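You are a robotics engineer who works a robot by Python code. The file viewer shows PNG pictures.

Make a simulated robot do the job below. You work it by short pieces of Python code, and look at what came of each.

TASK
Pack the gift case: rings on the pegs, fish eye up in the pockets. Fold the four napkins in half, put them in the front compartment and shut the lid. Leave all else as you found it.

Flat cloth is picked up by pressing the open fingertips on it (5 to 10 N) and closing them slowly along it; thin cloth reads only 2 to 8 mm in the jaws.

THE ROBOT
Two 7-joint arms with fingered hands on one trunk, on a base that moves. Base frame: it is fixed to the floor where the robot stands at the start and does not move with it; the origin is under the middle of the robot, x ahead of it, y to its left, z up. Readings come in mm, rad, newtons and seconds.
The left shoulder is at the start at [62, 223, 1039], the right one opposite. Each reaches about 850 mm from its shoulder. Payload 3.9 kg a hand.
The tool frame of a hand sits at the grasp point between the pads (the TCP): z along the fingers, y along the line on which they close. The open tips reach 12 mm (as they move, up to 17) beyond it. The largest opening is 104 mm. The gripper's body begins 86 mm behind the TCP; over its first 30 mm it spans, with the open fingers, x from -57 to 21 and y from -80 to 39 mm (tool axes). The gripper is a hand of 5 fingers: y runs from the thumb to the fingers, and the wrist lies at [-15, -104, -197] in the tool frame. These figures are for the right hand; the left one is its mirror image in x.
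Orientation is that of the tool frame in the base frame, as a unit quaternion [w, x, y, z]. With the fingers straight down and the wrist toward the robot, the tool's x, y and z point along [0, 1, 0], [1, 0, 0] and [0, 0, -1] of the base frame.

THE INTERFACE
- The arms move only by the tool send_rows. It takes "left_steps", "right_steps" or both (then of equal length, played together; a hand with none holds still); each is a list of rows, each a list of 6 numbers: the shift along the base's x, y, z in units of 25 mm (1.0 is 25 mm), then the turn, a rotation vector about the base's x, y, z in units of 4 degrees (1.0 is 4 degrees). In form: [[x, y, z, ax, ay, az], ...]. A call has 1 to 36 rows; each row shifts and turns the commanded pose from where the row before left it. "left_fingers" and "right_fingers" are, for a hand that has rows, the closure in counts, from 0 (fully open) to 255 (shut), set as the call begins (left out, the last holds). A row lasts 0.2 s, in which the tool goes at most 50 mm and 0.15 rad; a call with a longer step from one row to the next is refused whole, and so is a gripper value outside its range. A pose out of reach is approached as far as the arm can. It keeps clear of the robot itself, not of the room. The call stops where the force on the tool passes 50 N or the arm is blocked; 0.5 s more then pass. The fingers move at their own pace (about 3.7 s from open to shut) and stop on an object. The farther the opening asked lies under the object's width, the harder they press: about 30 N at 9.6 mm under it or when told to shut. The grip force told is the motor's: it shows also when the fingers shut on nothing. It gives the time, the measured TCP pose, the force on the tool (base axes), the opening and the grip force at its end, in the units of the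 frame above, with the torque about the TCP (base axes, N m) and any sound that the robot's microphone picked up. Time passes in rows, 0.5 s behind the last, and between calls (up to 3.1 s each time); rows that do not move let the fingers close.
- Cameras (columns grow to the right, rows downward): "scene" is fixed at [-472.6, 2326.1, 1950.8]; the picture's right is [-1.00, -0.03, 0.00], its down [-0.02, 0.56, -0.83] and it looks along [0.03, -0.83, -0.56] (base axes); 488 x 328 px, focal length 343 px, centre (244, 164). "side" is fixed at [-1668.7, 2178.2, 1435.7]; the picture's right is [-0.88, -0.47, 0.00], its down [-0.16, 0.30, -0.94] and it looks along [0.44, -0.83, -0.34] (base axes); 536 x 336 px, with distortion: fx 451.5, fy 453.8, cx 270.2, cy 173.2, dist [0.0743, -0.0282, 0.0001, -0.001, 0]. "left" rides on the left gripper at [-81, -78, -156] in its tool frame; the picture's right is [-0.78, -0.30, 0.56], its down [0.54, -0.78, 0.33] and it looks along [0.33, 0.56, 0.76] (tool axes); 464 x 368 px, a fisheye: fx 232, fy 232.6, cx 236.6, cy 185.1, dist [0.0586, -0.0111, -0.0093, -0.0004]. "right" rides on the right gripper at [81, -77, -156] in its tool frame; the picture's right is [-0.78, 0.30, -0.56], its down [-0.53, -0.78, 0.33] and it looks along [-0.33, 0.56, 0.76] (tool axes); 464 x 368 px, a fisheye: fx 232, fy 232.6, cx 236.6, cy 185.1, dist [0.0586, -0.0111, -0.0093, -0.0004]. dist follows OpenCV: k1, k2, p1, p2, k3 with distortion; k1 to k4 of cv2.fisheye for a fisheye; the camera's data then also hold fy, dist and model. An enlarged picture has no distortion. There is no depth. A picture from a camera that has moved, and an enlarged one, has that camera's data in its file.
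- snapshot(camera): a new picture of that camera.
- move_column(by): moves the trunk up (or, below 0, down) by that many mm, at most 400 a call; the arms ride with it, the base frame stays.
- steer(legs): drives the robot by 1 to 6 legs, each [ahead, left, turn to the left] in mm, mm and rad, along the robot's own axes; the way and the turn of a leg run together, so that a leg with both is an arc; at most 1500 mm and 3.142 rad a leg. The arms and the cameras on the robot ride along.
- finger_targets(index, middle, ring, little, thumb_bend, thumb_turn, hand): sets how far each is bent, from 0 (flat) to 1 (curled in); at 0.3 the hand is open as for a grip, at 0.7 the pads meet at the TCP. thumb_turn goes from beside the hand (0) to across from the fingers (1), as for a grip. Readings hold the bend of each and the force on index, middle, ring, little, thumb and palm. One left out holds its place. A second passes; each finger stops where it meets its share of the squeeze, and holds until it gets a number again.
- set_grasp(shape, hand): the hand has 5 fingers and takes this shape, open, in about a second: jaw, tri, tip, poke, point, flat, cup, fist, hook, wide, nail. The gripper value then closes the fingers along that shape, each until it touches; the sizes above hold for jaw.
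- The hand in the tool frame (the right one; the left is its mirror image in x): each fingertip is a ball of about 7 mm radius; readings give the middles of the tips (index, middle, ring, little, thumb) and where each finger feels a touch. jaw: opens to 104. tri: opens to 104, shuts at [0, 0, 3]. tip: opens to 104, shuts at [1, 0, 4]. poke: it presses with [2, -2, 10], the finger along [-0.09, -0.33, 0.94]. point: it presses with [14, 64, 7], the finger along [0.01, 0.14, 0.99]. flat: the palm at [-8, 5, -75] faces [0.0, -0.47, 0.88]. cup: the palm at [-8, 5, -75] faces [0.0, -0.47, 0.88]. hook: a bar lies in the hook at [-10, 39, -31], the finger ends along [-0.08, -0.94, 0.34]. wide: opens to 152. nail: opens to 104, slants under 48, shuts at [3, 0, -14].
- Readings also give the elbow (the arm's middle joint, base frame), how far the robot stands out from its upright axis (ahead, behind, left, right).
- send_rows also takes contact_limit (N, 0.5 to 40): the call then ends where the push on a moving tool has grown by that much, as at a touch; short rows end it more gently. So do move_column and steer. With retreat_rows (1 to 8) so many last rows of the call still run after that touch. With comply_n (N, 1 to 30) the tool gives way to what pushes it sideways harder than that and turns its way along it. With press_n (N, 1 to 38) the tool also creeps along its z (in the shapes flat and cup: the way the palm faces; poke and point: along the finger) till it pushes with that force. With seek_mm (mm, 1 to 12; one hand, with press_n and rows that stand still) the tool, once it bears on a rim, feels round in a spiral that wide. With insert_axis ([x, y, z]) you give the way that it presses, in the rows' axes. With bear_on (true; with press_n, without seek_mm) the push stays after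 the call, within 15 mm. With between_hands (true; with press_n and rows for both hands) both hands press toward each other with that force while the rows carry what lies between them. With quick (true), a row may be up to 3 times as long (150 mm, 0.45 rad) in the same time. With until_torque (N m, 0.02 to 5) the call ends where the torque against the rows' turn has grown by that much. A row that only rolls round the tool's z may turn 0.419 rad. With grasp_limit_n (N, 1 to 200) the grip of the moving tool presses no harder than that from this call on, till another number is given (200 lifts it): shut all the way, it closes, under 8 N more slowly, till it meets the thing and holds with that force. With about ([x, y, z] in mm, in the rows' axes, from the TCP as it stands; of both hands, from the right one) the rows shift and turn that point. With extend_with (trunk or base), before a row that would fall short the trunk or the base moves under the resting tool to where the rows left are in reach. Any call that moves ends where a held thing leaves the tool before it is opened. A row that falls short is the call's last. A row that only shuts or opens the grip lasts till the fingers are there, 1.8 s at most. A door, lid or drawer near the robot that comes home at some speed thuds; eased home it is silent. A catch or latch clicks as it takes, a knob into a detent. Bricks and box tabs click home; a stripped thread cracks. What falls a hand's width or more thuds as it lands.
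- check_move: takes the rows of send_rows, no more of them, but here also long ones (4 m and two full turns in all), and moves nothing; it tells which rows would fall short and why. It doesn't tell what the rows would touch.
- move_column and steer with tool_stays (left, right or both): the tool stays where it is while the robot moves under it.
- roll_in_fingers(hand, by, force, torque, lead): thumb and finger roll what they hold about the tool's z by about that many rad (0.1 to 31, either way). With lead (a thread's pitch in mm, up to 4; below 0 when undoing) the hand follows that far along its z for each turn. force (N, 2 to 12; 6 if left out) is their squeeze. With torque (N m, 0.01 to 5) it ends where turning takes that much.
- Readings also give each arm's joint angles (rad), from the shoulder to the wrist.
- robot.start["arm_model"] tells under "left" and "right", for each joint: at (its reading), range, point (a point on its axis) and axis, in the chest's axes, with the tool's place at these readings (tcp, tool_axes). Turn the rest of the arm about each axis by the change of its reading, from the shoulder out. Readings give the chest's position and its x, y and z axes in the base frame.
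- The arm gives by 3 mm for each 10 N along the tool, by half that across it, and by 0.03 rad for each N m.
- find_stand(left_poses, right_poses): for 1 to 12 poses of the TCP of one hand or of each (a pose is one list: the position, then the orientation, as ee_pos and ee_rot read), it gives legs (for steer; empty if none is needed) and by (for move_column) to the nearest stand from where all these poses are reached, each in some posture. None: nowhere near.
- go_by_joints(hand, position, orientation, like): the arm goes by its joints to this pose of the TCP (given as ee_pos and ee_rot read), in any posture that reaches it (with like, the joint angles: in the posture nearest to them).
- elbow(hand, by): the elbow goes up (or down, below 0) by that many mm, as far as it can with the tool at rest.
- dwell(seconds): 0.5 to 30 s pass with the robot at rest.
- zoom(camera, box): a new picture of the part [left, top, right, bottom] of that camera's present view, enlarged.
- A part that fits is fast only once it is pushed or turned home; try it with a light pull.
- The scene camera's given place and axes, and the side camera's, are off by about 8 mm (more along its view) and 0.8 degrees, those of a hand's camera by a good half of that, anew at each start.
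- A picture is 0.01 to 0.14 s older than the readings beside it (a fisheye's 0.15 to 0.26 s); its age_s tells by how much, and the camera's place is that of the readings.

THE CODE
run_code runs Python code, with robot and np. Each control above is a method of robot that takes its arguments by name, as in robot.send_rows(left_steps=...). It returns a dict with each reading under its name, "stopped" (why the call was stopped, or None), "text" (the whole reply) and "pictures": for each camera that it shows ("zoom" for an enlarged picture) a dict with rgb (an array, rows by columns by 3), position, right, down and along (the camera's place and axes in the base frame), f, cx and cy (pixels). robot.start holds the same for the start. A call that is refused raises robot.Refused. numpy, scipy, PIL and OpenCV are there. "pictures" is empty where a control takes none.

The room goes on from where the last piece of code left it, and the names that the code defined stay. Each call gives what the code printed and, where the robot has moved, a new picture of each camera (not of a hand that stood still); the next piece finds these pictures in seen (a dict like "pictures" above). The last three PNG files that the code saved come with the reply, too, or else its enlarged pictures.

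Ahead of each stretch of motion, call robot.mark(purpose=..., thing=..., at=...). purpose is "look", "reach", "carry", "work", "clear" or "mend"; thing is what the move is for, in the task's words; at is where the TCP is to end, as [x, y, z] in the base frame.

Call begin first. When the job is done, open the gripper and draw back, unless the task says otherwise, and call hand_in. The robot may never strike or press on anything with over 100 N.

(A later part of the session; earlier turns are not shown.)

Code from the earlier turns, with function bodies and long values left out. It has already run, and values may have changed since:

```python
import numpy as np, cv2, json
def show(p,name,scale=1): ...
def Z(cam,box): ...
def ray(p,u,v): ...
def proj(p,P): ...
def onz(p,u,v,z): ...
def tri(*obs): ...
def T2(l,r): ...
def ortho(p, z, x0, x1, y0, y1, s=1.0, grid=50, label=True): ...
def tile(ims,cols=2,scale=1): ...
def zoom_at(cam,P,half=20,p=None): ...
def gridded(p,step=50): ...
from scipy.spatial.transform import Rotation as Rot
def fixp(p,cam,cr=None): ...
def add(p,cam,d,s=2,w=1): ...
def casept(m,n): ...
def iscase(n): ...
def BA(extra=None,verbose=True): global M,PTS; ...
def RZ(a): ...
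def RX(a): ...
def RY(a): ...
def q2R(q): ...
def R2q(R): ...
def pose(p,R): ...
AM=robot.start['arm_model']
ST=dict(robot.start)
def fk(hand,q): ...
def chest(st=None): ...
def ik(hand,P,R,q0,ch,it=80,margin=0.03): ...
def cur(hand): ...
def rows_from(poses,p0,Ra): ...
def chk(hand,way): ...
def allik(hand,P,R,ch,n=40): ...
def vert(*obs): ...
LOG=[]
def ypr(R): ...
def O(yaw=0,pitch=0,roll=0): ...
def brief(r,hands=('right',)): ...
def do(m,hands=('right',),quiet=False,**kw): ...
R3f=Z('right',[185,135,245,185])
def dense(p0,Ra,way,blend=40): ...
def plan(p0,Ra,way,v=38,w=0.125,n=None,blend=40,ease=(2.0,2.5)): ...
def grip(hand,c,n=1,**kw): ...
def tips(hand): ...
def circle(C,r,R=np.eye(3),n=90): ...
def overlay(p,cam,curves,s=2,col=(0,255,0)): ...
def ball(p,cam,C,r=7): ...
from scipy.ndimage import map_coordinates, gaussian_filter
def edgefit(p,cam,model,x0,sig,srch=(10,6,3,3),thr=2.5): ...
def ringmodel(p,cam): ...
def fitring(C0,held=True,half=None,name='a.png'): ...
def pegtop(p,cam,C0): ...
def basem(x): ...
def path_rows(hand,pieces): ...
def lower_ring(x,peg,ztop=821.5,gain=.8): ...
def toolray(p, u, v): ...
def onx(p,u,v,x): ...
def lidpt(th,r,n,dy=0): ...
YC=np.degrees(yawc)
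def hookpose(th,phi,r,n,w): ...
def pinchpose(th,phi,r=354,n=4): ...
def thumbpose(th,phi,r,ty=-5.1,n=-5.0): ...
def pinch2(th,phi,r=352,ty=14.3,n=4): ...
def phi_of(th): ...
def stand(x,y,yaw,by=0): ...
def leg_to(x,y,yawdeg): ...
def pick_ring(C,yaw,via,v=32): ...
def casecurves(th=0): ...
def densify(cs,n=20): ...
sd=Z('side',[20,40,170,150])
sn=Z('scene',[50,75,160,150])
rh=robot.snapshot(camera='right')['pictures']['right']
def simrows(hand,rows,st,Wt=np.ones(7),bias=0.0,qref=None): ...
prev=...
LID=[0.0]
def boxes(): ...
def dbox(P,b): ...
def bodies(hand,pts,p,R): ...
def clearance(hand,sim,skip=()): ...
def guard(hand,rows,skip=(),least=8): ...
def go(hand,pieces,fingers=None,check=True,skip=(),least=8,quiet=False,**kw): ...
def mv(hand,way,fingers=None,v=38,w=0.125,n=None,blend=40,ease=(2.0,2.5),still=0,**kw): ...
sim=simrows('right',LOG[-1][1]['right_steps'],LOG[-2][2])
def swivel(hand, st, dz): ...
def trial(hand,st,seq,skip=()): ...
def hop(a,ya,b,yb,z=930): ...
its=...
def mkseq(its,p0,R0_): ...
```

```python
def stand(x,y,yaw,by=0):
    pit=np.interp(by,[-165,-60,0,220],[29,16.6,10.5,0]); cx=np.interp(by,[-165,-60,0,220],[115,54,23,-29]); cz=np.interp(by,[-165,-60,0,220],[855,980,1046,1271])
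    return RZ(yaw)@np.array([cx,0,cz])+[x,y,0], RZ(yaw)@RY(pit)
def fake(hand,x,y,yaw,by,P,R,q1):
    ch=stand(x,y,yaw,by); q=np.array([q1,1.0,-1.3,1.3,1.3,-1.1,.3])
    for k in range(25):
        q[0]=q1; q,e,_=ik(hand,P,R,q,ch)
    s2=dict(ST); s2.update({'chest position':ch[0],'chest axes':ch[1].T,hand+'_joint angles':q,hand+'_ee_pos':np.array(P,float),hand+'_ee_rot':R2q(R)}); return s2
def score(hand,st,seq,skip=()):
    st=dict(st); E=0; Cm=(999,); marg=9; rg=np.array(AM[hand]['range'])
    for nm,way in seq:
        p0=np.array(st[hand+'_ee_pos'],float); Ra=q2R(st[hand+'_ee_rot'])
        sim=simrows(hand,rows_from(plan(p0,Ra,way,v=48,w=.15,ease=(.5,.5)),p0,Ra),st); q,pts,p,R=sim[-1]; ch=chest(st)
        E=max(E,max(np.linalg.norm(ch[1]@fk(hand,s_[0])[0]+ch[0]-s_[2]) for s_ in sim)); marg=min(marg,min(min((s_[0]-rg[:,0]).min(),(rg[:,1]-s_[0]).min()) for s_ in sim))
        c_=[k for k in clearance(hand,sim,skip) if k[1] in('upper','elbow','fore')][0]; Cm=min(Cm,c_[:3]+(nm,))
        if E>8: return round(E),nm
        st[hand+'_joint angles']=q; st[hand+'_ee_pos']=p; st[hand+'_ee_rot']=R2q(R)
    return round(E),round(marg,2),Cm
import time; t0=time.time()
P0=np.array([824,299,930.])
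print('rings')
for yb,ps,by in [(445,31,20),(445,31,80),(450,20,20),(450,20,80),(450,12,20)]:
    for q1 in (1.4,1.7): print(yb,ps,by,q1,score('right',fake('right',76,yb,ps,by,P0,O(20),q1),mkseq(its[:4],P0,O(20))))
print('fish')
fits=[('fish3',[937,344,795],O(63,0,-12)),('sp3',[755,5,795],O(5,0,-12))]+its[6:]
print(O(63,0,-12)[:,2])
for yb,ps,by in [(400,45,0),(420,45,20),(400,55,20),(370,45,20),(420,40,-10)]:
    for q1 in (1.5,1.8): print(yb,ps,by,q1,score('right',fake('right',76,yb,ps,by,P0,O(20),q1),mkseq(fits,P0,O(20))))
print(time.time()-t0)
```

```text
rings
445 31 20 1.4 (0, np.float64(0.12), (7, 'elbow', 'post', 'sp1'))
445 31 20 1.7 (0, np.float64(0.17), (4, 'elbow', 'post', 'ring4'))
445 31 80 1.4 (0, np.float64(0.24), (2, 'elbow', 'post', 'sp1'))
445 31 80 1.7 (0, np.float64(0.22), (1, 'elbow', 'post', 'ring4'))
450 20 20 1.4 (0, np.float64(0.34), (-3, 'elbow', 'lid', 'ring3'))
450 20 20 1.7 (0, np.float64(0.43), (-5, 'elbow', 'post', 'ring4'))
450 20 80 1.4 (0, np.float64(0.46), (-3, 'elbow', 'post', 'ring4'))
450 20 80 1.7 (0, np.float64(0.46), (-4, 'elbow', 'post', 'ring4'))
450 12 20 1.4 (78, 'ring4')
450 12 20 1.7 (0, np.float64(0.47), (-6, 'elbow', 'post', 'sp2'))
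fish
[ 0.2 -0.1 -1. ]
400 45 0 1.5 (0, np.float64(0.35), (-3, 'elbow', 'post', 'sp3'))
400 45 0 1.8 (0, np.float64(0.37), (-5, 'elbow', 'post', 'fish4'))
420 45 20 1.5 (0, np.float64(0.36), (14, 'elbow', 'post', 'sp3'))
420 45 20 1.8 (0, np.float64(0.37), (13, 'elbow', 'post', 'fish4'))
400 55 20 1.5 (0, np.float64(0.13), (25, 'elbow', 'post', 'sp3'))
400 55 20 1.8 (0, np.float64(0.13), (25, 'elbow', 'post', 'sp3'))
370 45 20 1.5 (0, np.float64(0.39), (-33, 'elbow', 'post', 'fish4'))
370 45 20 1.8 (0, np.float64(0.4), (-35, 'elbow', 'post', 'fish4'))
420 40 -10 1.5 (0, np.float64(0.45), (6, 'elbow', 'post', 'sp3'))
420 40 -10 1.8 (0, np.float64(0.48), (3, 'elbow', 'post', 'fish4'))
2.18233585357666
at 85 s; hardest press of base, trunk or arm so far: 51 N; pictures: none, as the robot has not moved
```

```python
rits=[('ring3',[840,307,803],O(20)),('sp1',[637,15,803],O(0)),('ring4',[877,168,803],O(10)),('sp2',[556,25,803],O(-3))]
fits=[('fish3',[937,344,795],O(63,0,-12)),('sp3',[755,5,795],O(5,0,-12)),('fish4',[971,240,795],O(-2)),('sp4',[812,-5,795],O(5)),('fishF',[932,-6,795],O(-45,6)),('sp5',[868,-12,795],O(5,6))]
for yb,ps,by in [(460,31,20),(460,31,50),(470,28,30),(450,36,20),(445,40,20),(445,40,40),(435,43,20),(430,45,20),(415,50,20)]:
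    st=fake('right',76,yb,ps,by,P0,O(20),1.65)
    print(yb,ps,by,'R',score('right',st,mkseq(rits,P0,O(20))),'F',score('right',st,mkseq(fits,P0,O(20))))
fits0=[('fish3',[937,344,795],O(63)),('sp3',[755,5,795],O(5))]+fits[2:4]+[('fishF',[932,-6,795],O(-45)),('sp5',[868,-12,795],O(5))]
for yb,ps,by in [(430,45,20),(415,50,20),(400,55,10),(400,55,0)]:
    st=fake('right',76,yb,ps,by,P0,O(20),1.65); print('untilted',yb,ps,by,score('right',st,mkseq(fits0,P0,O(20))))
```

```text
460 31 20 R (0, np.float64(0.11), (18, 'elbow', 'post', 'ring4')) F (1162, 'sp4')
460 31 50 R (0, np.float64(0.13), (16, 'elbow', 'post', 'ring4')) F (73, 'fish3')
470 28 30 R (0, np.float64(0.2), (22, 'elbow', 'post', 'ring4')) F (766, 'fish3')
450 36 20 R (18, 'sp2') F (0, np.float64(0.27), (18, 'elbow', 'post', 'fish4'))
445 40 20 R (64, 'sp2') F (0, np.float64(0.42), (23, 'elbow', 'post', 'fish4'))
445 40 40 R (58, 'sp2') F (0, np.float64(0.3), (21, 'elbow', 'post', 'fish4'))
435 43 20 R (107, 'sp2') F (0, np.float64(0.42), (21, 'elbow', 'post', 'fish4'))
430 45 20 R (139, 'sp2') F (0, np.float64(0.37), (22, 'elbow', 'post', 'fish4'))
415 50 20 R (70, 'sp1') F (0, np.float64(0.25), (23, 'elbow', 'post', 'fish4'))
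untilted 430 45 20 (6, np.float64(0.09), (22, 'elbow', 'post', 'fish4'))
untilted 415 50 20 (0, np.float64(0.26), (23, 'elbow', 'post', 'fish4'))
untilted 400 55 10 (0, np.float64(0.14), (26, 'elbow', 'post', 'fish4'))
untilted 400 55 0 (0, np.float64(0.14), (28, 'elbow', 'post', 'fish4'))
at 85 s; hardest press of base, trunk or arm so far: 51 N; pictures: none, as the robot has not moved
```

```python
robot.mark(purpose='mend',thing='arm clearance over the gift case',at=[824.,299.,910.])
r=do('move_column',by=85,tool_stays='right',quiet=True)
r=do('steer',legs=[leg_to(75,466,30)],tool_stays='right')
c_,Rc_=chest(); print('shoulder',Rc_@[39.5,-223,0]+c_)
seq=[('ring3',[([840,307,850],O(20)),([840,307,803],O(20))])]+mkseq(rits[1:],[840,307,803],O(20))
_=trial('right',ST,seq)
print('elbow +40'); _=trial('right',swivel('right',ST,40),seq)
```

```text
t=88.4 stop=None base=[78.6, 469.4, 0.525]
  right p=[822.8, 299.0, 909.9] ypr=[19.5 -0.1  0.1] F=[-0.2, -0.1, -0.1] open=63.2 grip=0.0 ff=[0.0, 0.1, 0.1, 0.0, 0.0, 0.1] elbow=[482.0, 90.0, 1036.0] q=[1.32, 1.25, -0.92, 1.44, 1.22, -1.21, 0.31]
  extra {'hardest press of base, trunk or arm so far': '51 N', 'stops so far': 1}
shoulder [ 231.7  298.6 1068.6]
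  ring3   err  0 [1.15, 1.19, -0.99, 1.33, 1.17, -0.95, 0.32] [ 487.  101. 1004.] [(43, 'wrist', 'lid', 5), (49, 'elbow', 'lid', 5)]
  sp1     err  0 [1.3, 2.11, -1.63, 1.78, 1.5, -0.5, 0.31] [ 259.  -24. 1128.] [(24, 'elbow', 'post', 11), (34, 'fore', 'post', 21)]
  ring4   err  0 [1.09, 1.23, -0.86, 1.0, 1.31, -0.92, 0.06] [ 477.   88. 1007.] [(24, 'elbow', 'post', 8), (34, 'fore', 'post', 0)]
  sp2     err  0 [1.35, 2.33, -1.73, 2.04, 1.27, -0.47, 0.51] [ 185.  -19. 1142.] [(25, 'elbow', 'post', 9), (32, 'palm', 'lid', 21)]
elbow +40
  ring3   err  0 [1.58, 1.23, -1.6, 1.33, 1.33, -0.79, 0.38] [ 493.   99. 1050.] [(43, 'wrist', 'lid', 5), (58, 'palm', 'lid', 5)]
  sp1     err  0 [1.9, 2.16, -1.85, 1.78, 1.31, -0.84, 0.22] [ 233.  -28. 1032.] [(21, 'elbow', 'post', 11), (32, 'fore', 'post', 17)]
  ring4   err  0 [1.55, 1.28, -1.59, 1.0, 1.57, -0.76, 0.08] [ 482.   86. 1050.] [(21, 'elbow', 'post', 8), (32, 'fore', 'post', 3)]
  sp2     err  0 [1.98, 2.44, -1.84, 2.04, 1.19, -0.95, 0.26] [ 149.  -12. 1001.] [(22, 'elbow', 'post', 9), (32, 'palm', 'lid', 21)]
at 88 s; hardest press of base, trunk or arm so far: 51 N; pictures: scene, left, side
```

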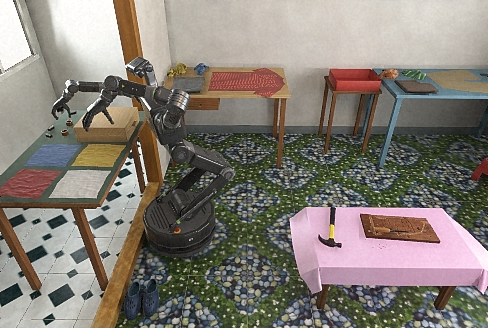

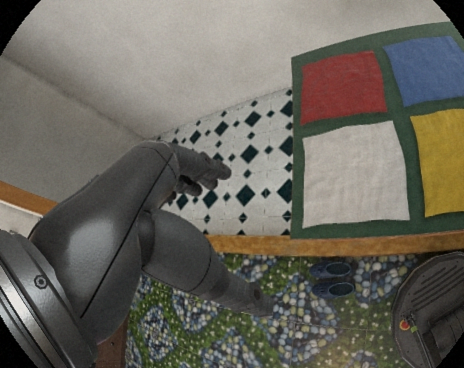

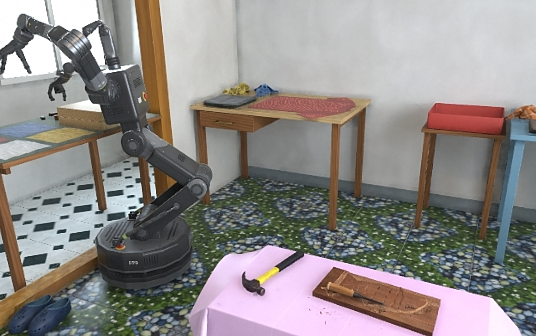

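```python
x3,info,pz,m=fitring(np.array([840,307,808.3]),held=False); print(x3,info)
robot.mark(purpose='reach',thing='third ring',at=[float(x3[0]),float(x3[1]),803.])
pick_ring(x3,20,[],v=20)
F3a=zoom_at('right',[937,344,790],26); F4a=zoom_at('right',[971,240,790],26)
SP1=np.array([637,15,803.6])
robot.mark(purpose='carry',thing='third ring (out from under the lid)',at=SP1.tolist())
r=mv('right',[([838,305,935],O(19),50),([645,22,935],O(0),45),(SP1+[0,0,25],O(0),10),(SP1,O(0))],v=36,ease=(2,5))
show(tile([F3a,F4a]),'a.png')
```

```text
[841.  311.  808.3  -0.   -0. ] (160, 160, 0.25)
  clear: [(44, 'wrist', 'lid', 8), (48, 'elbow', 'lid', 8), (59, 'cam', 'lid', 8)] elbow-> [ 489.  105. 1002.]
t=91.1 stop=None base=[78.6, 469.5, 0.525]
  right p=[841.2, 311.2, 802.4] ypr=[20.  -0.2  0.1] F=[-0.1, -0.2, 0.0] open=63.2 grip=0.1 ff=[0.1, 0.0, 0.0, 0.1, 0.1, 0.0] elbow=[488.0, 106.0, 1001.0] q=[1.14, 1.17, -0.96, 1.32, 1.16, -0.96, 0.31]
  extra {"right joints allow a turn about the tool's z of": [2.094, -1.047], 'hardest press of base, trunk or arm so far': '51 N', 'stops so far': 1}
ring [840.4 310.4 808.3  -0.   -0. ] (150, 160, 0.25)
held 36.0 [3.7, 5.8, 0.1, 0.1, 9.4, 0.0]
  clear: [(23, 'elbow', 'post', 9), (35, 'fore', 'post', 19), (35, 'upper', 'post', 9)] elbow-> [ 260.  -24. 1130.]
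t=98.5 stop=None base=[78.6, 469.5, 0.525]
  right p=[636.5, 15.0, 803.4] ypr=[ 0.   0.1 -0.2] F=[0.0, -0.2, 0.0] open=36.2 grip=10.0 ff=[4.2, 6.4, 0.0, 0.0, 9.9, 0.1] elbow=[256.0, -23.0, 1125.0] q=[1.32, 2.11, -1.63, 1.78, 1.49, -0.51, 0.31]
  extra {'right_touch': [[5.9, 19.4, 3.8], [-8.7, 19.2, 4.5], None, None, [-1.2, -22.8, 2.9]], "right joints allow a turn about the tool's z of": [0.0, 0.0], 'hardest press of base, trunk or arm so far': '51 N', 'stops so far': 1}
at 99 s; hardest press of base, trunk or arm so far: 51 N; pictures: scene, right, side, a.png
```

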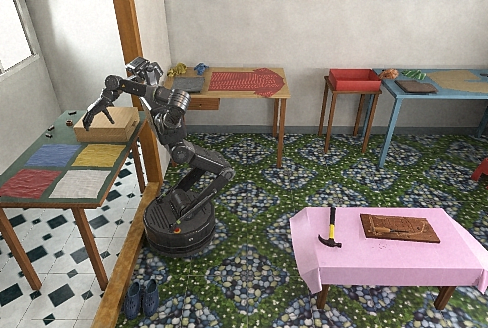

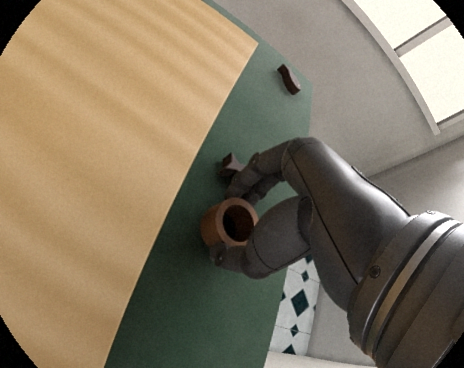

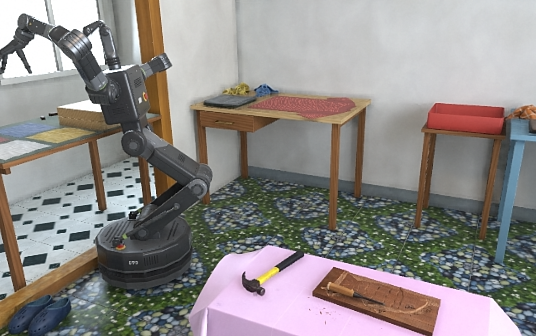

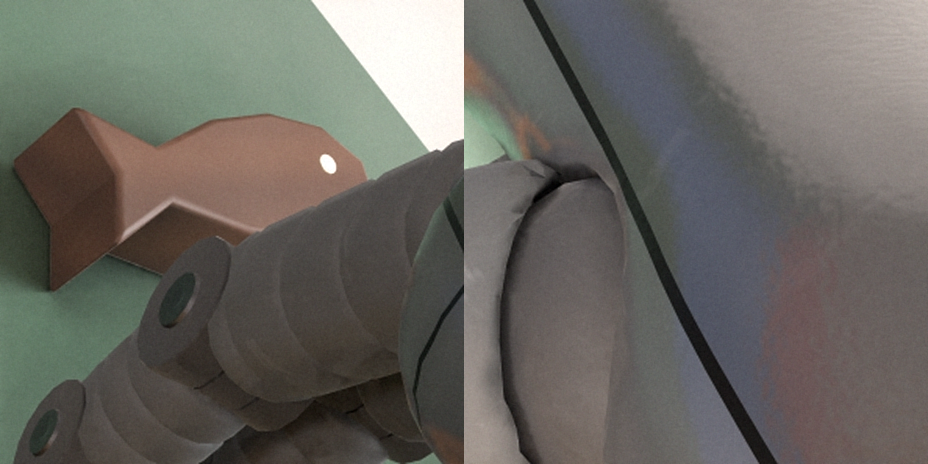

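```python
p,R=cur('right')
robot.mark(purpose='reach',thing='fourth ring',at=[877.,171.,803.])
T=np.array([877.5,170.5,802.7])
r=go('right',[('hold',2),([(p+[0,0,35],R,15),(p+[10,5,112],R,50),([870,165,915],O(10),45),(T+[0,0,35],O(10),12),(T,O(10))],dict(v=36,ease=(2,4)))],fingers=100)
x4,info,pz,m=fitring(np.array([877,171,808.3]),held=False); print('ring',x4,info)
assert np.linalg.norm(x4[:2]-cur('right')[0][:2])<4.5 and info[0]>100
F3b=zoom_at('right',[937,346,790],22); F4b=zoom_at('right',[971,243,790],26)
r=grip('right',185,n=5,quiet=True); print('held',r['right_opening'],r['right_finger forces']); assert 33<r['right_opening']<41
SP2=np.array([555,24,803.6])
robot.mark(purpose='carry',thing='fourth ring (out from under the lid)',at=SP2.tolist())
r=mv('right',[([873,167,935],O(9),50),([563,26,935],O(-3),45),(SP2+[0,0,25],O(-3),10),(SP2,O(-3))],v=36,ease=(2,5))
show(tile([F3b,F4b]),'a.png')
```

```text
clear: [(22, 'elbow', 'post', 8), (34, 'fore', 'post', 0), (34, 'upper', 'post', 8)] elbow-> [ 479.   88. 1013.]
t=103.7 stop=None base=[78.6, 469.5, 0.525]
  right p=[878.9, 170.6, 802.2] ypr=[10.1  0.   0.2] F=[0.1, -0.1, 0.3] open=63.5 grip=0.0 ff=[0.1, 0.0, 0.0, 0.0, 0.0, 0.0] elbow=[478.9, 90.0, 1016.0] q=[1.18, 1.24, -1.0, 0.99, 1.36, -0.89, 0.06]
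  extra {"right joints allow a turn about the tool's z of": [1.571, -0.524], 'hardest press of base, trunk or arm so far': '51 N', 'stops so far': 1}
ring [875.4 169.9 808.3  -0.   -0. ] (153, 160, 0.26)
held 36.5 [4.3, 4.9, 0.0, 0.0, 9.0, 0.1]
  clear: [(24, 'elbow', 'post', 8), (33, 'palm', 'lid', 19), (36, 'upper', 'post', 8)] elbow-> [ 172.  -22. 1116.]
t=111.7 stop=None base=[78.6, 469.5, 0.525]
  right p=[554.8, 24.4, 803.0] ypr=[-3.   0.1 -0.1] F=[-0.1, -0.4, 0.1] open=35.8 grip=10.3 ff=[4.4, 4.5, 0.0, 0.1, 9.0, 0.1] elbow=[170.0, -21.0, 1109.0] q=[1.51, 2.35, -1.76, 2.04, 1.27, -0.59, 0.44]
  extra {'right_touch': [[8.4, 19.6, 3.6], [-6.7, 19.9, 3.9], None, None, [0.8, -22.7, 2.4]], "right joints allow a turn about the tool's z of": [2.443, 0.0], 'hardest press of base, trunk or arm so far': '51 N', 'stops so far': 1}
at 112 s; hardest press of base, trunk or arm so far: 51 N; pictures: scene, right, side, a.png
```

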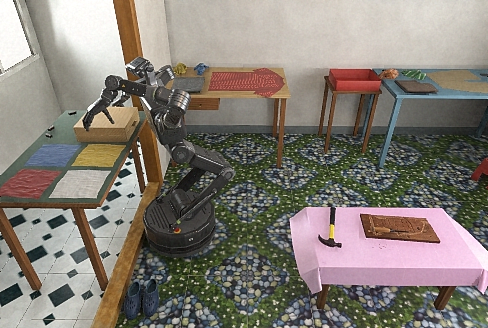

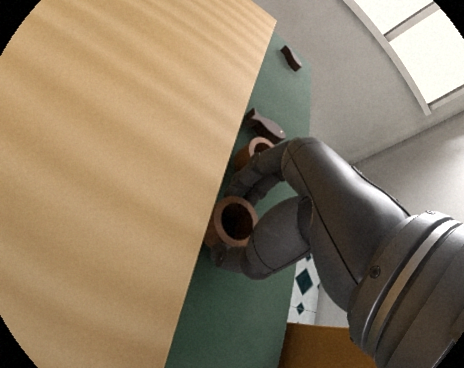

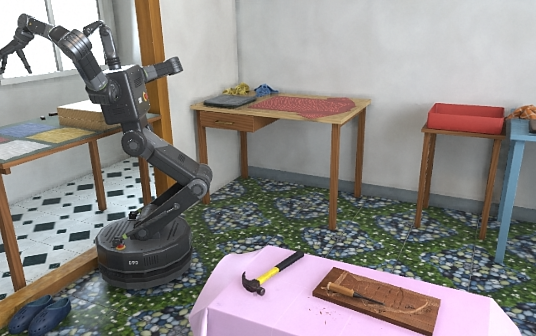

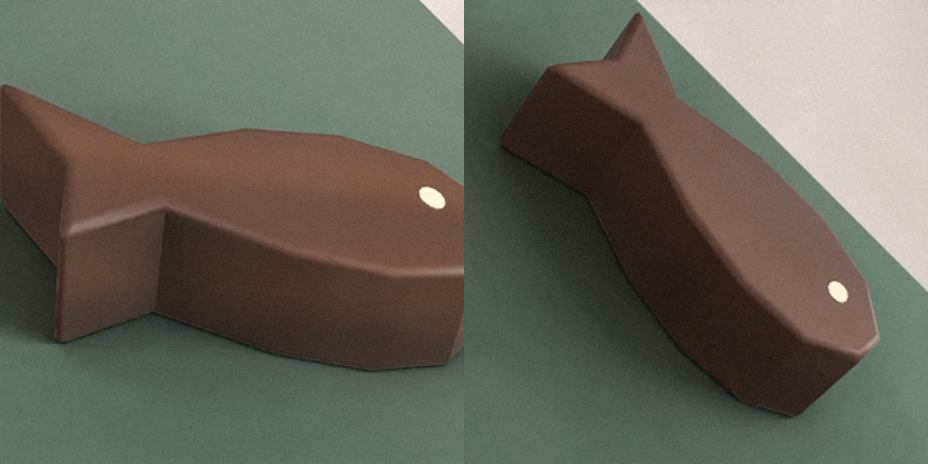

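```python
show(ortho(fixp(R3f,'right'),798.2,670,720,-25,55,12,5),'a.png')
show(tile([ortho(fixp(F4b,'right'),798.2,940,1000,205,285,6,10),ortho(fixp(F3b,'right'),798.2,900,970,310,385,6,10)]),'b.png')
```

```text
at 112 s; hardest press of base, trunk or arm so far: 51 N; pictures: a.png, b.png
```

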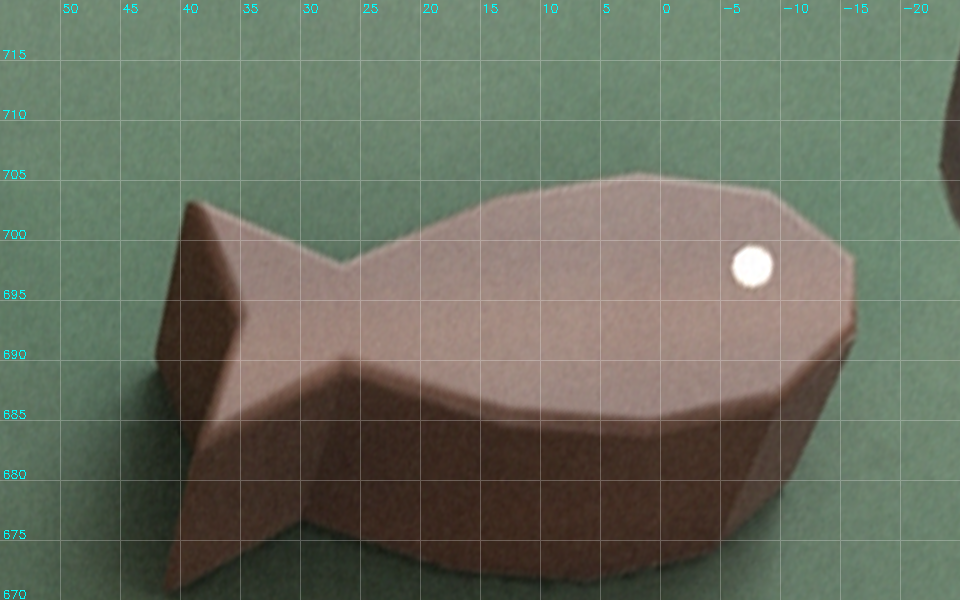

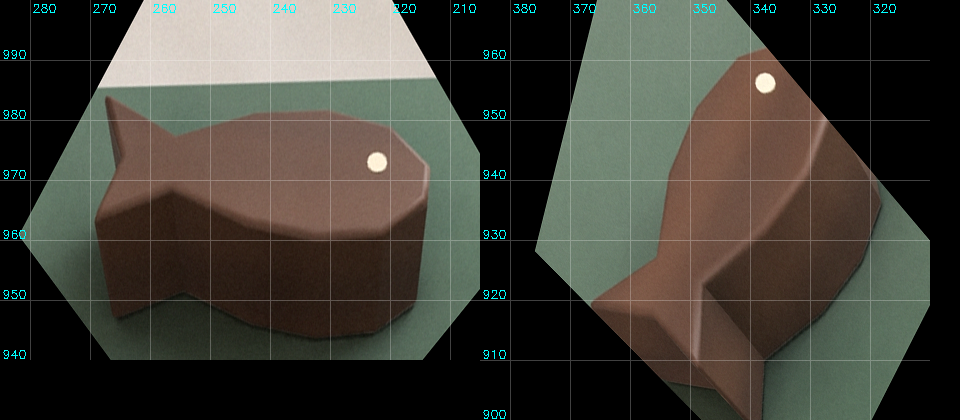

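```python
FO=np.array([(27.5,3),(20.3,8.6),(10,10.4),(-2,9),(-15,4.2),(-27.3,10),(-23.3,0)]); FO=np.vstack([FO,FO[-2::-1]*[1,-1]]); FO=np.vstack([FO,FO[:1]]); FH=18.2
def fishR(x): return Rot.from_rotvec(np.radians([x[4],x[5],0])).as_matrix()@RZ(x[3])
def fishmodel(p,cam,x0):
    cp=fixp(p,cam)['position']; R_=fishR(x0); dl=R_.T@(cp-x0[:3]); segs=[]
    for a,b in zip(FO[:-1],FO[1:]):
        n=max(3,int(np.linalg.norm(b-a)/1.2)); s_=np.linspace(.12,.88,n)[:,None]; P=a+(b-a)*s_; nr=np.array([(b-a)[1],-(b-a)[0]])
        if nr@(dl[:2]-a)>0: segs.append(np.c_[P,np.full(n,-FH)])
        segs.append(np.c_[P,np.full(n,-0.4)])
    segs.append(circle([19,2.7,0],1.75,n=14))
    return lambda x:[x[:3]+s_@fishR(x).T for s_ in segs]
def eye_in(p,cam,P0):
    im=p['rgb'].astype(float); g=im.min(-1); mk=(g>165).astype(np.uint8); n,lab,st,cen=cv2.connectedComponentsWithStats(mk)
    q=fixp(p,cam); u0=proj(q,P0); ppm=np.linalg.norm(proj(q,np.array(P0)+q['right'])-u0); A0=np.pi*(1.75*ppm)**2
    c_=[(np.linalg.norm(cen[i]+.5-u0),cen[i]+.5) for i in range(1,n) if .3*A0<st[i,4]<1.6*A0]
    return onz(q,*min(c_,key=lambda t:t[0])[1],P0[2]) if c_ else None
def fitfish(x0,held=False,cam='right',p=None):
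    x0=np.array(list(x0)+[0]*(6-len(x0)),float)
    if p is None:
        sn=robot.snapshot(camera=cam)['pictures'][cam]; d=np.linalg.norm(x0[:3]-sn['position'])
        p=zoom_at(cam,x0[:3]-[0,0,7],int(232*42/d),fixp(sn,cam))
    e0=x0[:3]+fishR(x0)@[19,2.7,0]; e=eye_in(p,cam,e0)
    if e is not None and np.linalg.norm(e-e0)<14: x0[:2]+=(e-e0)[:2]
    best=None
    for dy in (0,-6,6):
        x1=x0.copy(); ee=x0[:3]+fishR(x0)@[19,2.7,0]; x1[3]+=dy; x1[:3]=ee-fishR(x1)@[19,2.7,0]
        m=fishmodel(p,cam,x1); x,info=edgefit(p,cam,m,x1,np.array([3,3,1,6,2,2]) if held else np.array([5,5,.03,8,.02,.02]),srch=(10,6,4,3),thr=1.5)
        if best is None or info[2]/info[0]<best[1][2]/best[1][0]: best=(x,info,p,m)
    return best
for x0,pp in (([971.5,241,798.2,-93.5],F4b),([938,344,798.2,-27],F3b),([694.6,11.5,798.2,-88],R3f)):
    x,info,pz,m=fitfish(x0,p=pp); print(x,info)
FISH={'N':x}
p,R=cur('right')
robot.mark(purpose='reach',thing='far-left fish',at=[946.,340.,796.])
r=go('right',[('hold',2),([(p+[0,0,35],R,15),(p+[8,3,120],R,55),([835,100,930],O(43))],dict(v=36,ease=(2,2)))],fingers=130)
r=do('steer',legs=[leg_to(76,418,50)])
c_,Rc_=chest(); print('shoulder',Rc_@[39.5,-223,0]+c_)
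x,info,pz,m=fitfish([938,344,798.2,-27]); print(x,info); FISH['3']=x; show(overlay(pz,'right',m(x)),'a.png')
```

```text
[972.5 240.9 798.2 -95.8  -0.    0. ] (185, 189, 0.81)
[938.1 344.9 798.2 -31.6   0.   -2. ] (163, 184, 0.67)
[695.1  11.1 798.2 -87.7  -0.    0. ] (182, 184, 0.52)
  clear: [(21, 'elbow', 'post', 10), (33, 'palm', 'lid', 0), (33, 'upper', 'post', 10)] elbow-> [ 479.   82. 1066.]
t=116.8 stop=None base=[78.6, 469.5, 0.525]
  right p=[835.1, 100.0, 930.3] ypr=[43.  -0.3  0. ] F=[0.2, -0.3, 0.1] open=51.0 grip=0.1 ff=[0.0, 0.0, 0.0, 0.1, 0.0, 0.0] elbow=[479.0, 84.0, 1067.0] q=[1.6, 1.29, -1.03, 0.66, 1.71, -1.39, -0.89]
  extra {"right joints allow a turn about the tool's z of": [2.618, -0.175], 'hardest press of base, trunk or arm so far': '51 N', 'stops so far': 1}
t=118.4 stop=None base=[73.6, 411.5, 0.869]
  right p=[912.0, 332.2, 930.9] ypr=[63.  -0.4  0. ] F=[0.2, -0.3, 0.1] open=51.0 grip=0.0 ff=[0.0, 0.1, 0.1, 0.1, 0.1, 0.0] elbow=[583.0, 194.0, 1068.0] q=[1.6, 1.29, -1.03, 0.66, 1.7, -1.4, -0.89]
  extra {'hardest press of base, trunk or arm so far': '51 N', 'stops so far': 1}
shoulder [ 277.5  310.9 1069. ]
[938.3 347.  798.2 -30.    0.   -0. ] (192, 192, 0.55)
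at 118 s; hardest press of base, trunk or arm so far: 51 N; pictures: scene, right, left, side, a.png
```

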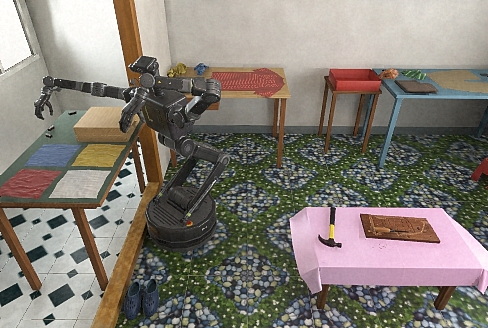

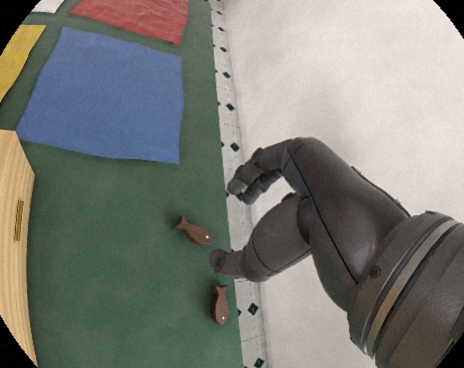

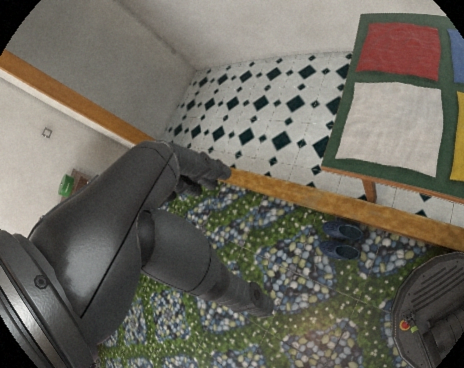

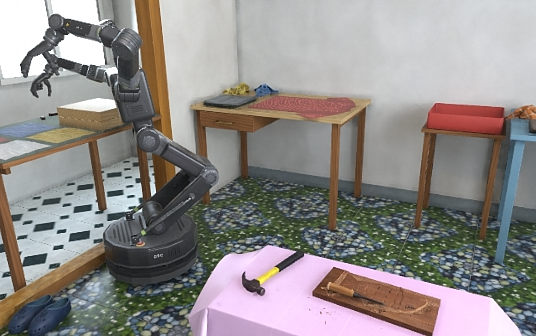

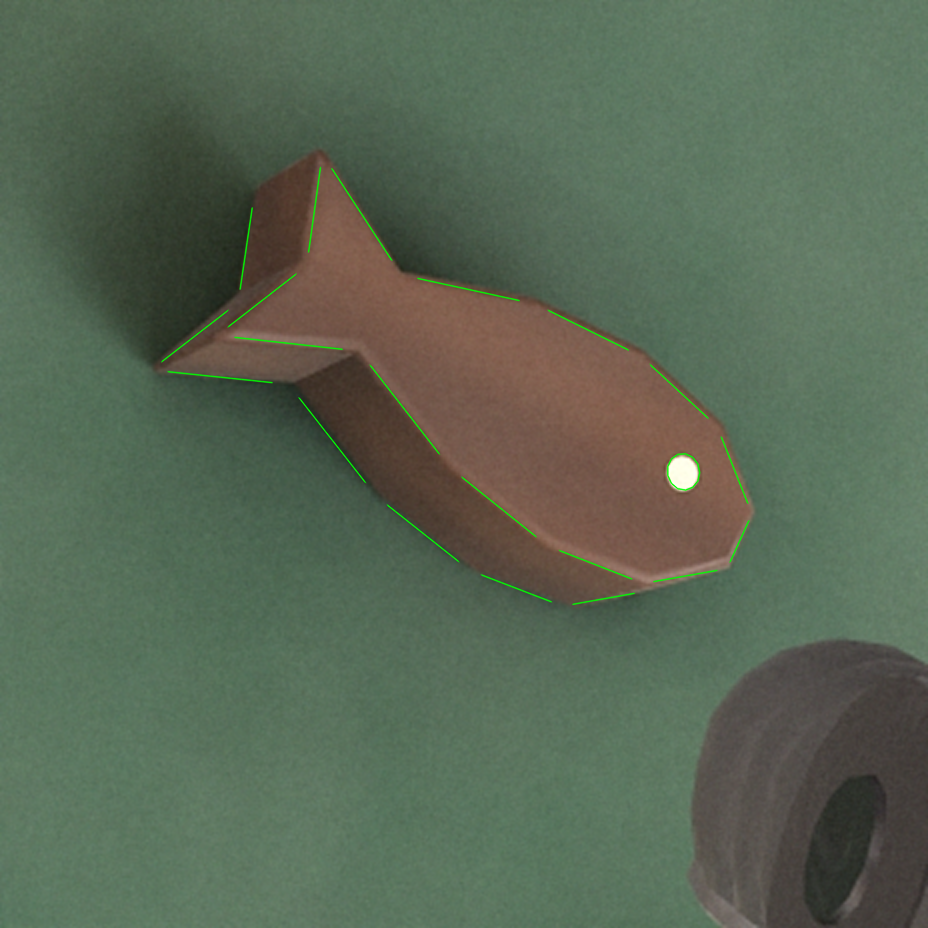

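```python
def fishgrip(x,pitch=0,roll=0,z=796.2):
    yaw=x[3]+90
    while yaw>100: yaw-=180
    while yaw<-80: yaw+=180
    R=O(yaw,pitch,roll); G=x[:3]+RZ(x[3])@[9,0,0]; G[2]=z-3.6
    return G-R@[0,0,3.6],R
g3=fishgrip(FISH['3'],roll=-12,z=795.8); g4=fishgrip(np.array([972.5,243,798.2,-95.5])); gF=fishgrip(np.array([935,-2,798.2,-135]),pitch=6,z=795.6)
fits=[('fish3',)+g3,('sp3',[757,0,g3[0][2]],O(10,0,-12)),('fish4',)+g4,('sp4',[814,-8,796.2],O(10)),('fishF',)+gF,('sp5',[871,-16,gF[0][2]],O(14,6))]
seq=[('fish3',[(g3[0]+[0,0,35],g3[1]),g3])]+mkseq(fits[1:],*g3)
_=trial('right',ST,seq)
print(chk('right',[w_ for _,w in seq for w_ in w]).split('\n')[0])
```

```text
fish3   err  0 [1.21, 1.29, -1.09, 0.77, 1.84, -0.88, -0.94] [ 579.  188. 1025.] [(70, 'elbow', 'lid', 6), (73, 'palm', 'table', 6)]
  sp3     err  0 [1.53, 2.24, -1.8, 1.52, 1.46, -0.55, 0.04] [ 366.   -5. 1098.] [(22, 'elbow', 'post', 21), (29, 'cam', 'lid', 23)]
  fish4   err  0 [1.04, 1.34, -0.88, 0.78, 1.17, -0.89, 0.47] [ 571.  169. 1021.] [(22, 'elbow', 'post', 0), (34, 'upper', 'post', 0)]
  sp4     err  0 [1.63, 2.03, -1.84, 1.06, 2.07, -0.69, -0.48] [ 428.   18. 1074.] [(41, 'elbow', 'post', 15), (48, 'fore', 'post', 15)]
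  fishF   err  0 [0.93, 1.57, -1.26, 0.67, 1.29, -0.78, 1.06] [ 541.  113. 1060.] [(43, 'elbow', 'post', 1), (50, 'fore', 'post', 1)]
  sp5     err  0 [1.8, 1.83, -2.06, 0.65, 2.49, -0.74, -0.91] [ 483.   54. 1054.] [(61, 'cam', 'lid', 13), (75, 'elbow', 'post', 9)]
every row is in reach
at 118 s; hardest press of base, trunk or arm so far: 51 N; pictures: scene, side
```

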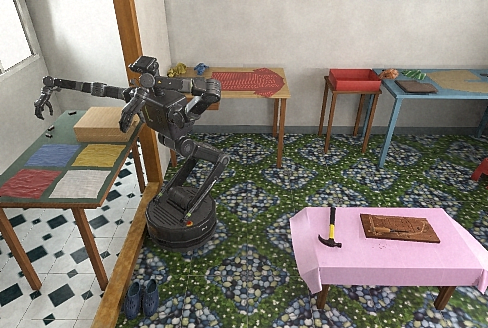

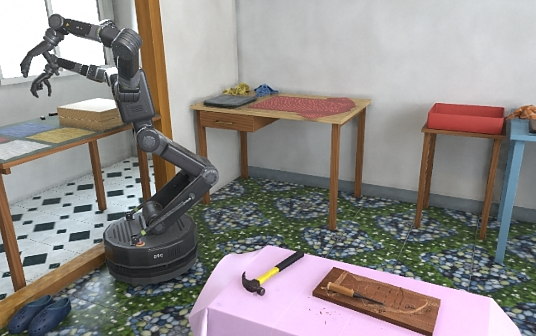

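```python
r=mv('right',[(g3[0]+[0,0,35],g3[1],15),g3],fingers=165,v=22,ease=(2,4))
x,info,pz,m=fitfish(FISH['3']); print(x,info,tips('right')[[0,1,4]])
g=fishgrip(x,roll=-12,z=795.8); print('err',g[0]-cur('right')[0]); assert np.linalg.norm(g[0]-cur('right')[0])<4
r=grip('right',240,n=4,grasp_limit_n=8)
x,info,pz,m=fitfish(x,held=True); print(x,info); show(overlay(pz,'right',m(x)),'a.png')
```

```text
clear: [(70, 'elbow', 'lid', 9), (73, 'palm', 'table', 9), (75, 'fore', 'lid', 9)] elbow-> [ 579.  188. 1025.]
t=120.8 stop=None base=[73.6, 411.3, 0.869]
  right p=[945.7, 341.7, 795.2] ypr=[ 59.9  -0.1 -11.9] F=[-0.6, -0.3, 0.1] open=38.5 grip=0.0 ff=[0.0, 0.0, 0.0, 0.0, 0.1, 0.0] elbow=[578.0, 190.0, 1023.0] q=[1.18, 1.28, -1.04, 0.76, 1.82, -0.89, -0.94]
  extra {"right joints allow a turn about the tool's z of": [2.443, -0.175], 'hardest press of base, trunk or arm so far': '51 N', 'stops so far': 1}
[939.  346.  798.2 -29.7   0.   -0. ] (183, 185, 0.49) [[951.1 367.9 789. ]
 [967.5 358.3 793.8]
 [933.4 318.7 792.1]]
err [0.4 0.2 0.5]
t=122.5 stop=None base=[73.5, 411.3, 0.869]
  right p=[945.7, 341.9, 795.6] ypr=[ 59.9  -0.1 -11.9] F=[-0.5, -0.3, 0.3] open=19.0 grip=7.8 ff=[3.6, 3.2, 0.1, 0.1, 6.6, 0.0] elbow=[578.0, 190.0, 1023.0] q=[1.18, 1.28, -1.04, 0.76, 1.81, -0.89, -0.94]
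  extra {'left_mean force': [-0.01, 0.5, 0.27], 'right_mean force': [-0.53, -0.3, 0.31], 'right_touch': [[7.6, 10.3, 4.1], [-7.6, 9.3, 2.6], None, None, [0.0, -12.4, 2.0]], "right joints allow a turn about the tool's z of": [2.443, -0.175], 'hardest press of base, trunk or arm so far': '51 N', 'stops so far': 1}
[939.1 346.4 798.1 -28.6  -0.8  -0.2] (175, 185, 0.57)
at 123 s; hardest press of base, trunk or arm so far: 51 N; pictures: scene, right, side, a.png
```

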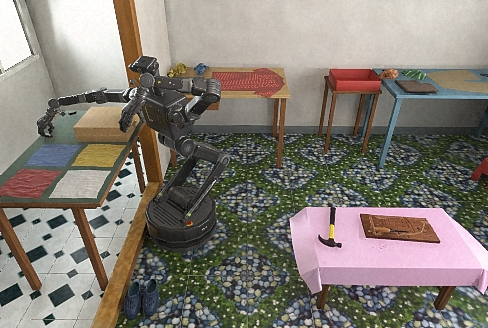

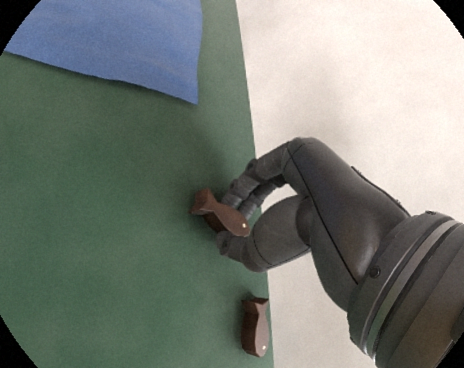

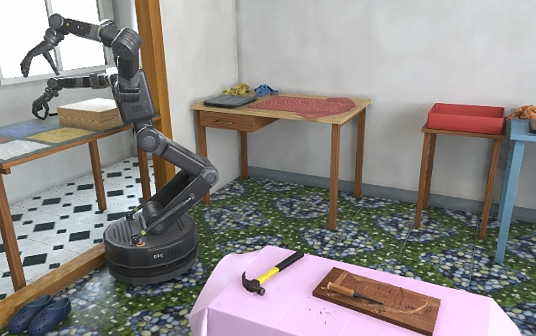

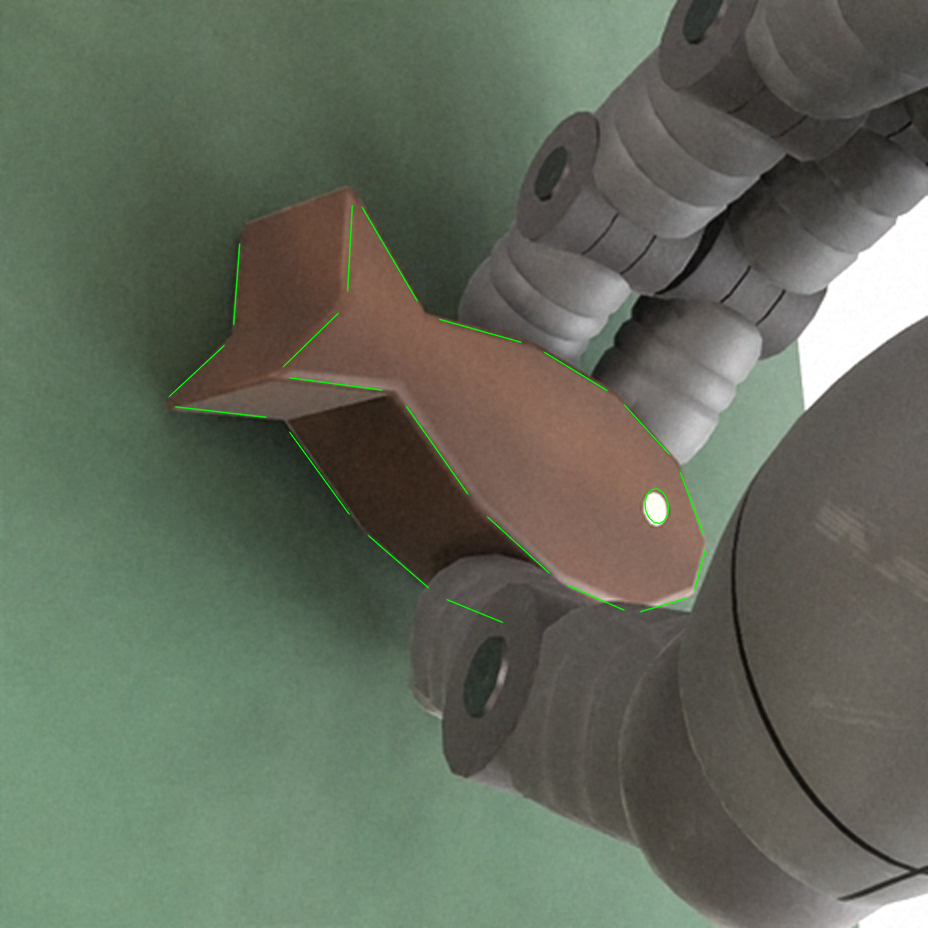

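```python
x4,info,pz,m=fitfish([972.5,243,798.2,-95.5]); print('fish4',x4,info); FISH['4']=x4
def inhand(x):
    p,R=cur('right'); return R.T@(x[:3]-p),R.T@fishR(x)
def fromhand(ih):
    p,R=cur('right'); Rf=R@ih[1]; yaw=np.degrees(np.arctan2(Rf[1,0],Rf[0,0])); rv=np.degrees(Rot.from_matrix(Rf@RZ(-yaw)).as_rotvec())
    return np.r_[p+R@ih[0],yaw,rv[:2]]
ih=inhand(x); p,R=cur('right'); S3=np.array([757,0,796.6]); R3=O(10,0,-12)
robot.mark(purpose='carry',thing='far-left fish (out from under the lid)',at=S3.tolist())
r=mv('right',[(p+[-4,-4,62],R,30),([860,110,865],O(30,0,-12),80),(S3+[6,3,58],R3,28),(S3,R3)],v=32,ease=(2,5))
x,info,pz,m=fitfish(fromhand(ih),held=True); print(x,info); FISH['3']=x; show(overlay(pz,'right',m(x)),'a.png')
xF,info,pz,m=fitfish([935,-2,798.2,-135]); print('fishF',xF,info); FISH['F']=xF
```

```text
fish4 [972.4 242.7 798.2 -95.3   0.    0. ] (183, 184, 0.75)
  clear: [(30, 'cam', 'lid', 18), (45, 'palm', 'lid', 18), (53, 'elbow', 'post', 15)] elbow-> [ 409.   28. 1176.]
t=127.5 stop=None base=[73.5, 411.3, 0.869]
  right p=[757.1, 0.7, 796.6] ypr=[ 10.3   0.1 -12.1] F=[-0.4, -0.6, 0.1] open=19.0 grip=7.7 ff=[3.4, 3.2, 0.0, 0.0, 6.6, 0.0] elbow=[402.0, 25.0, 1169.0] q=[1.07, 2.18, -1.74, 1.52, 1.8, -0.26, -0.01]
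  extra {'right_touch': [[8.0, 9.8, 3.8], [-7.5, 9.2, 2.7], None, None, [0.2, -12.1, 1.6]], "right joints allow a turn about the tool's z of": [0.0, 0.0], 'hardest press of base, trunk or arm so far': '51 N', 'stops so far': 1}
[769.8   8.9 799.6 -83.   -1.2   5.4] (142, 192, 0.84)
fishF [ 935.7   -3.6  798.2 -136.8    0.     0.6] (172, 181, 0.47)
at 127 s; hardest press of base, trunk or arm so far: 51 N; pictures: scene, right, side, a.png
```

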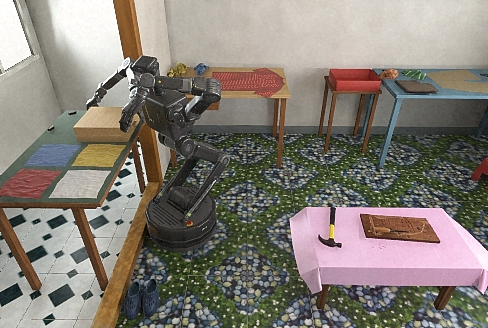

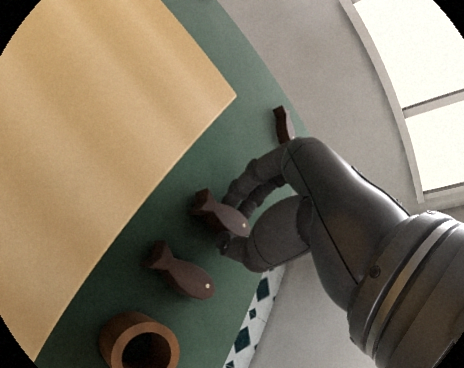

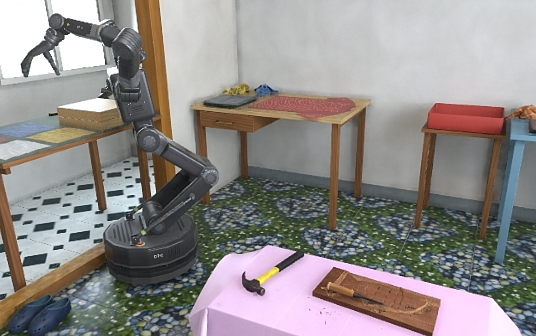

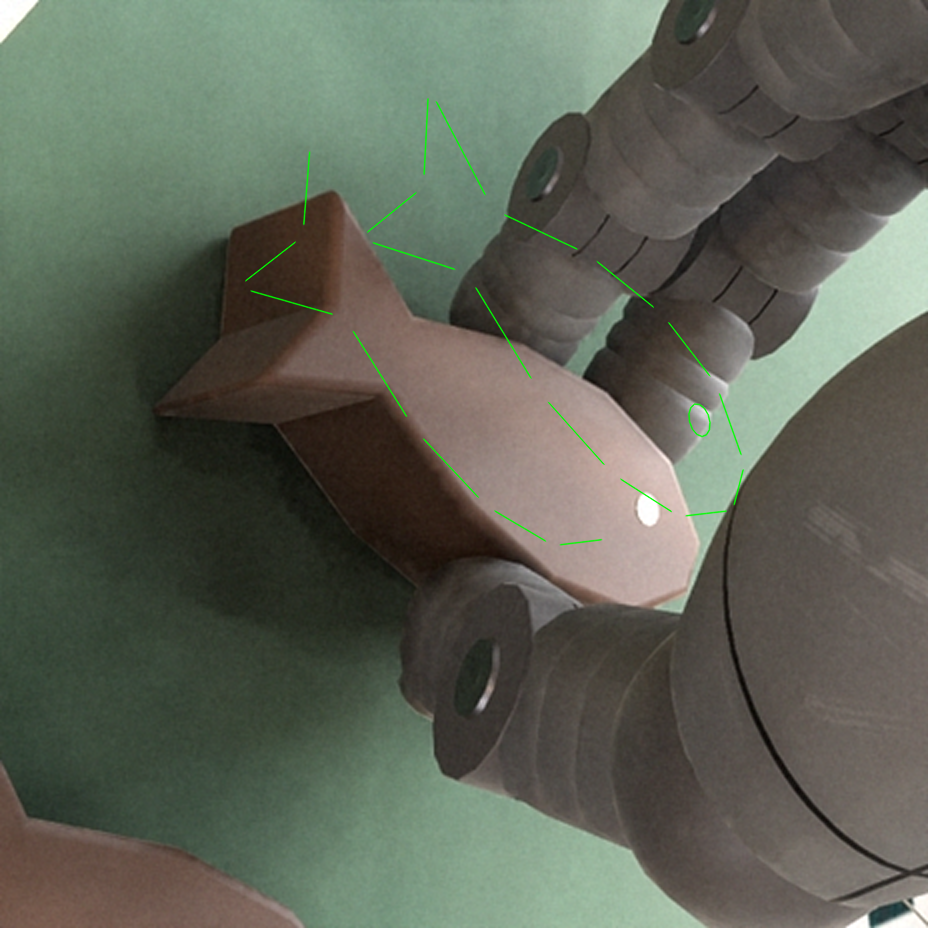

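```python
def eye_in(p,cam,P0):
    im=p['rgb'].astype(float); g=gaussian_filter(im.min(-1),1); q=fixp(p,cam); u0=proj(q,P0); ppm=np.linalg.norm(proj(q,np.array(P0)+q['right'])-u0)
    r_=1.6*ppm; disc=lambda a:(lambda k:k/k.sum())(cv2.getStructuringElement(cv2.MORPH_ELLIPSE,(2*int(a)+1,)*2).astype(float))
    inner=cv2.filter2D(g,-1,disc(max(1,r_*.6)))
    k=cv2.getStructuringElement(cv2.MORPH_ELLIPSE,(2*int(r_*2.1)+1,)*2); c_=k.shape[0]//2; yy,xx=np.mgrid[:k.shape[0],:k.shape[1]]; k[np.hypot(xx-c_,yy-c_)<r_*1.7]=0
    sc_=inner-cv2.dilate(g,k); yy,xx=np.mgrid[:g.shape[0],:g.shape[1]]; sc_[np.hypot(xx-u0[0],yy-u0[1])>12*ppm]=-999
    v,u=np.unravel_index(sc_.argmax(),g.shape)
    return onz(q,u+.5,v+.5,P0[2]) if sc_.max()>12 else None
x,info,pz,m=fitfish(fromhand(ih),held=True); print(x,info); FISH['3']=x
def goto_fish(x,via,pitch=0,roll=0,z=796.2,v=32,release=True):
    p,R=cur('right'); g=fishgrip(x,pitch,roll,z)
    go('right',([('hold',2)] if release else [])+[(via+[(g[0]+[0,0,45],g[1],25),g],dict(v=v,ease=(2,5)))],fingers=168)
    x,info,pz,m=fitfish(x); e=fishgrip(x,pitch,roll,z)[0]-cur('right')[0]; print('  fish',x,info,'err',e)
    assert np.linalg.norm(e)<4.5 and info[2]<1
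    r=go('right',[([(cur('right')[0]+e*[1,1,0],cur('right')[1])],dict(n=1)),('hold',3)],fingers=240,check=False,quiet=True,grasp_limit_n=8); print('  held',r['right_opening'],r['right_finger forces'])
    assert 15<r['right_opening']<23
    x,info,pz,m=fitfish(x,held=True,); print('  in hand',x,info); show(overlay(pz,'right',m(x)),'a.png')
    return inhand(x)
p,R=cur('right'); g4=fishgrip(FISH['4'])
robot.mark(purpose='reach',thing='fish at the back edge',at=g4[0].tolist())
ih=goto_fish(FISH['4'],[(p+[3,0,60],R,28),([870,100,862],O(3,0,-5),60)])
```

```text
[756.2   9.1 798.9 -77.   -1.2   2.2] (170, 185, 0.43)
  clear: [(29, 'cam', 'lid', 0), (44, 'palm', 'lid', 0), (45, 'elbow', 'post', 3)] elbow-> [ 569.  172. 1006.]
t=133.3 stop=None base=[73.5, 411.3, 0.869]
  right p=[972.0, 233.7, 796.0] ypr=[-5.9 -0.1 -0.2] F=[0.4, -0.2, 0.1] open=36.0 grip=0.1 ff=[0.0, 0.1, 0.1, 0.1, 0.0, 0.0] elbow=[569.0, 174.0, 1012.0] q=[0.94, 1.3, -0.68, 0.76, 1.07, -0.94, 0.45]
  extra {"right joints allow a turn about the tool's z of": [0.873, -0.524], 'hardest press of base, trunk or arm so far': '51 N', 'stops so far': 1}
  fish [971.9 241.7 798.2 -94.9   0.    0. ] (183, 192, 0.61) err [-0.9 -1.   0.2]
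  held 17.5 [4.3, 3.2, 0.2, 0.1, 7.4, 0.1]
  in hand [970.2 242.5 799.4 -93.   -0.9  -2.4] (179, 185, 0.5)
at 135 s; hardest press of base, trunk or arm so far: 51 N; pictures: scene, right, side, a.png
```

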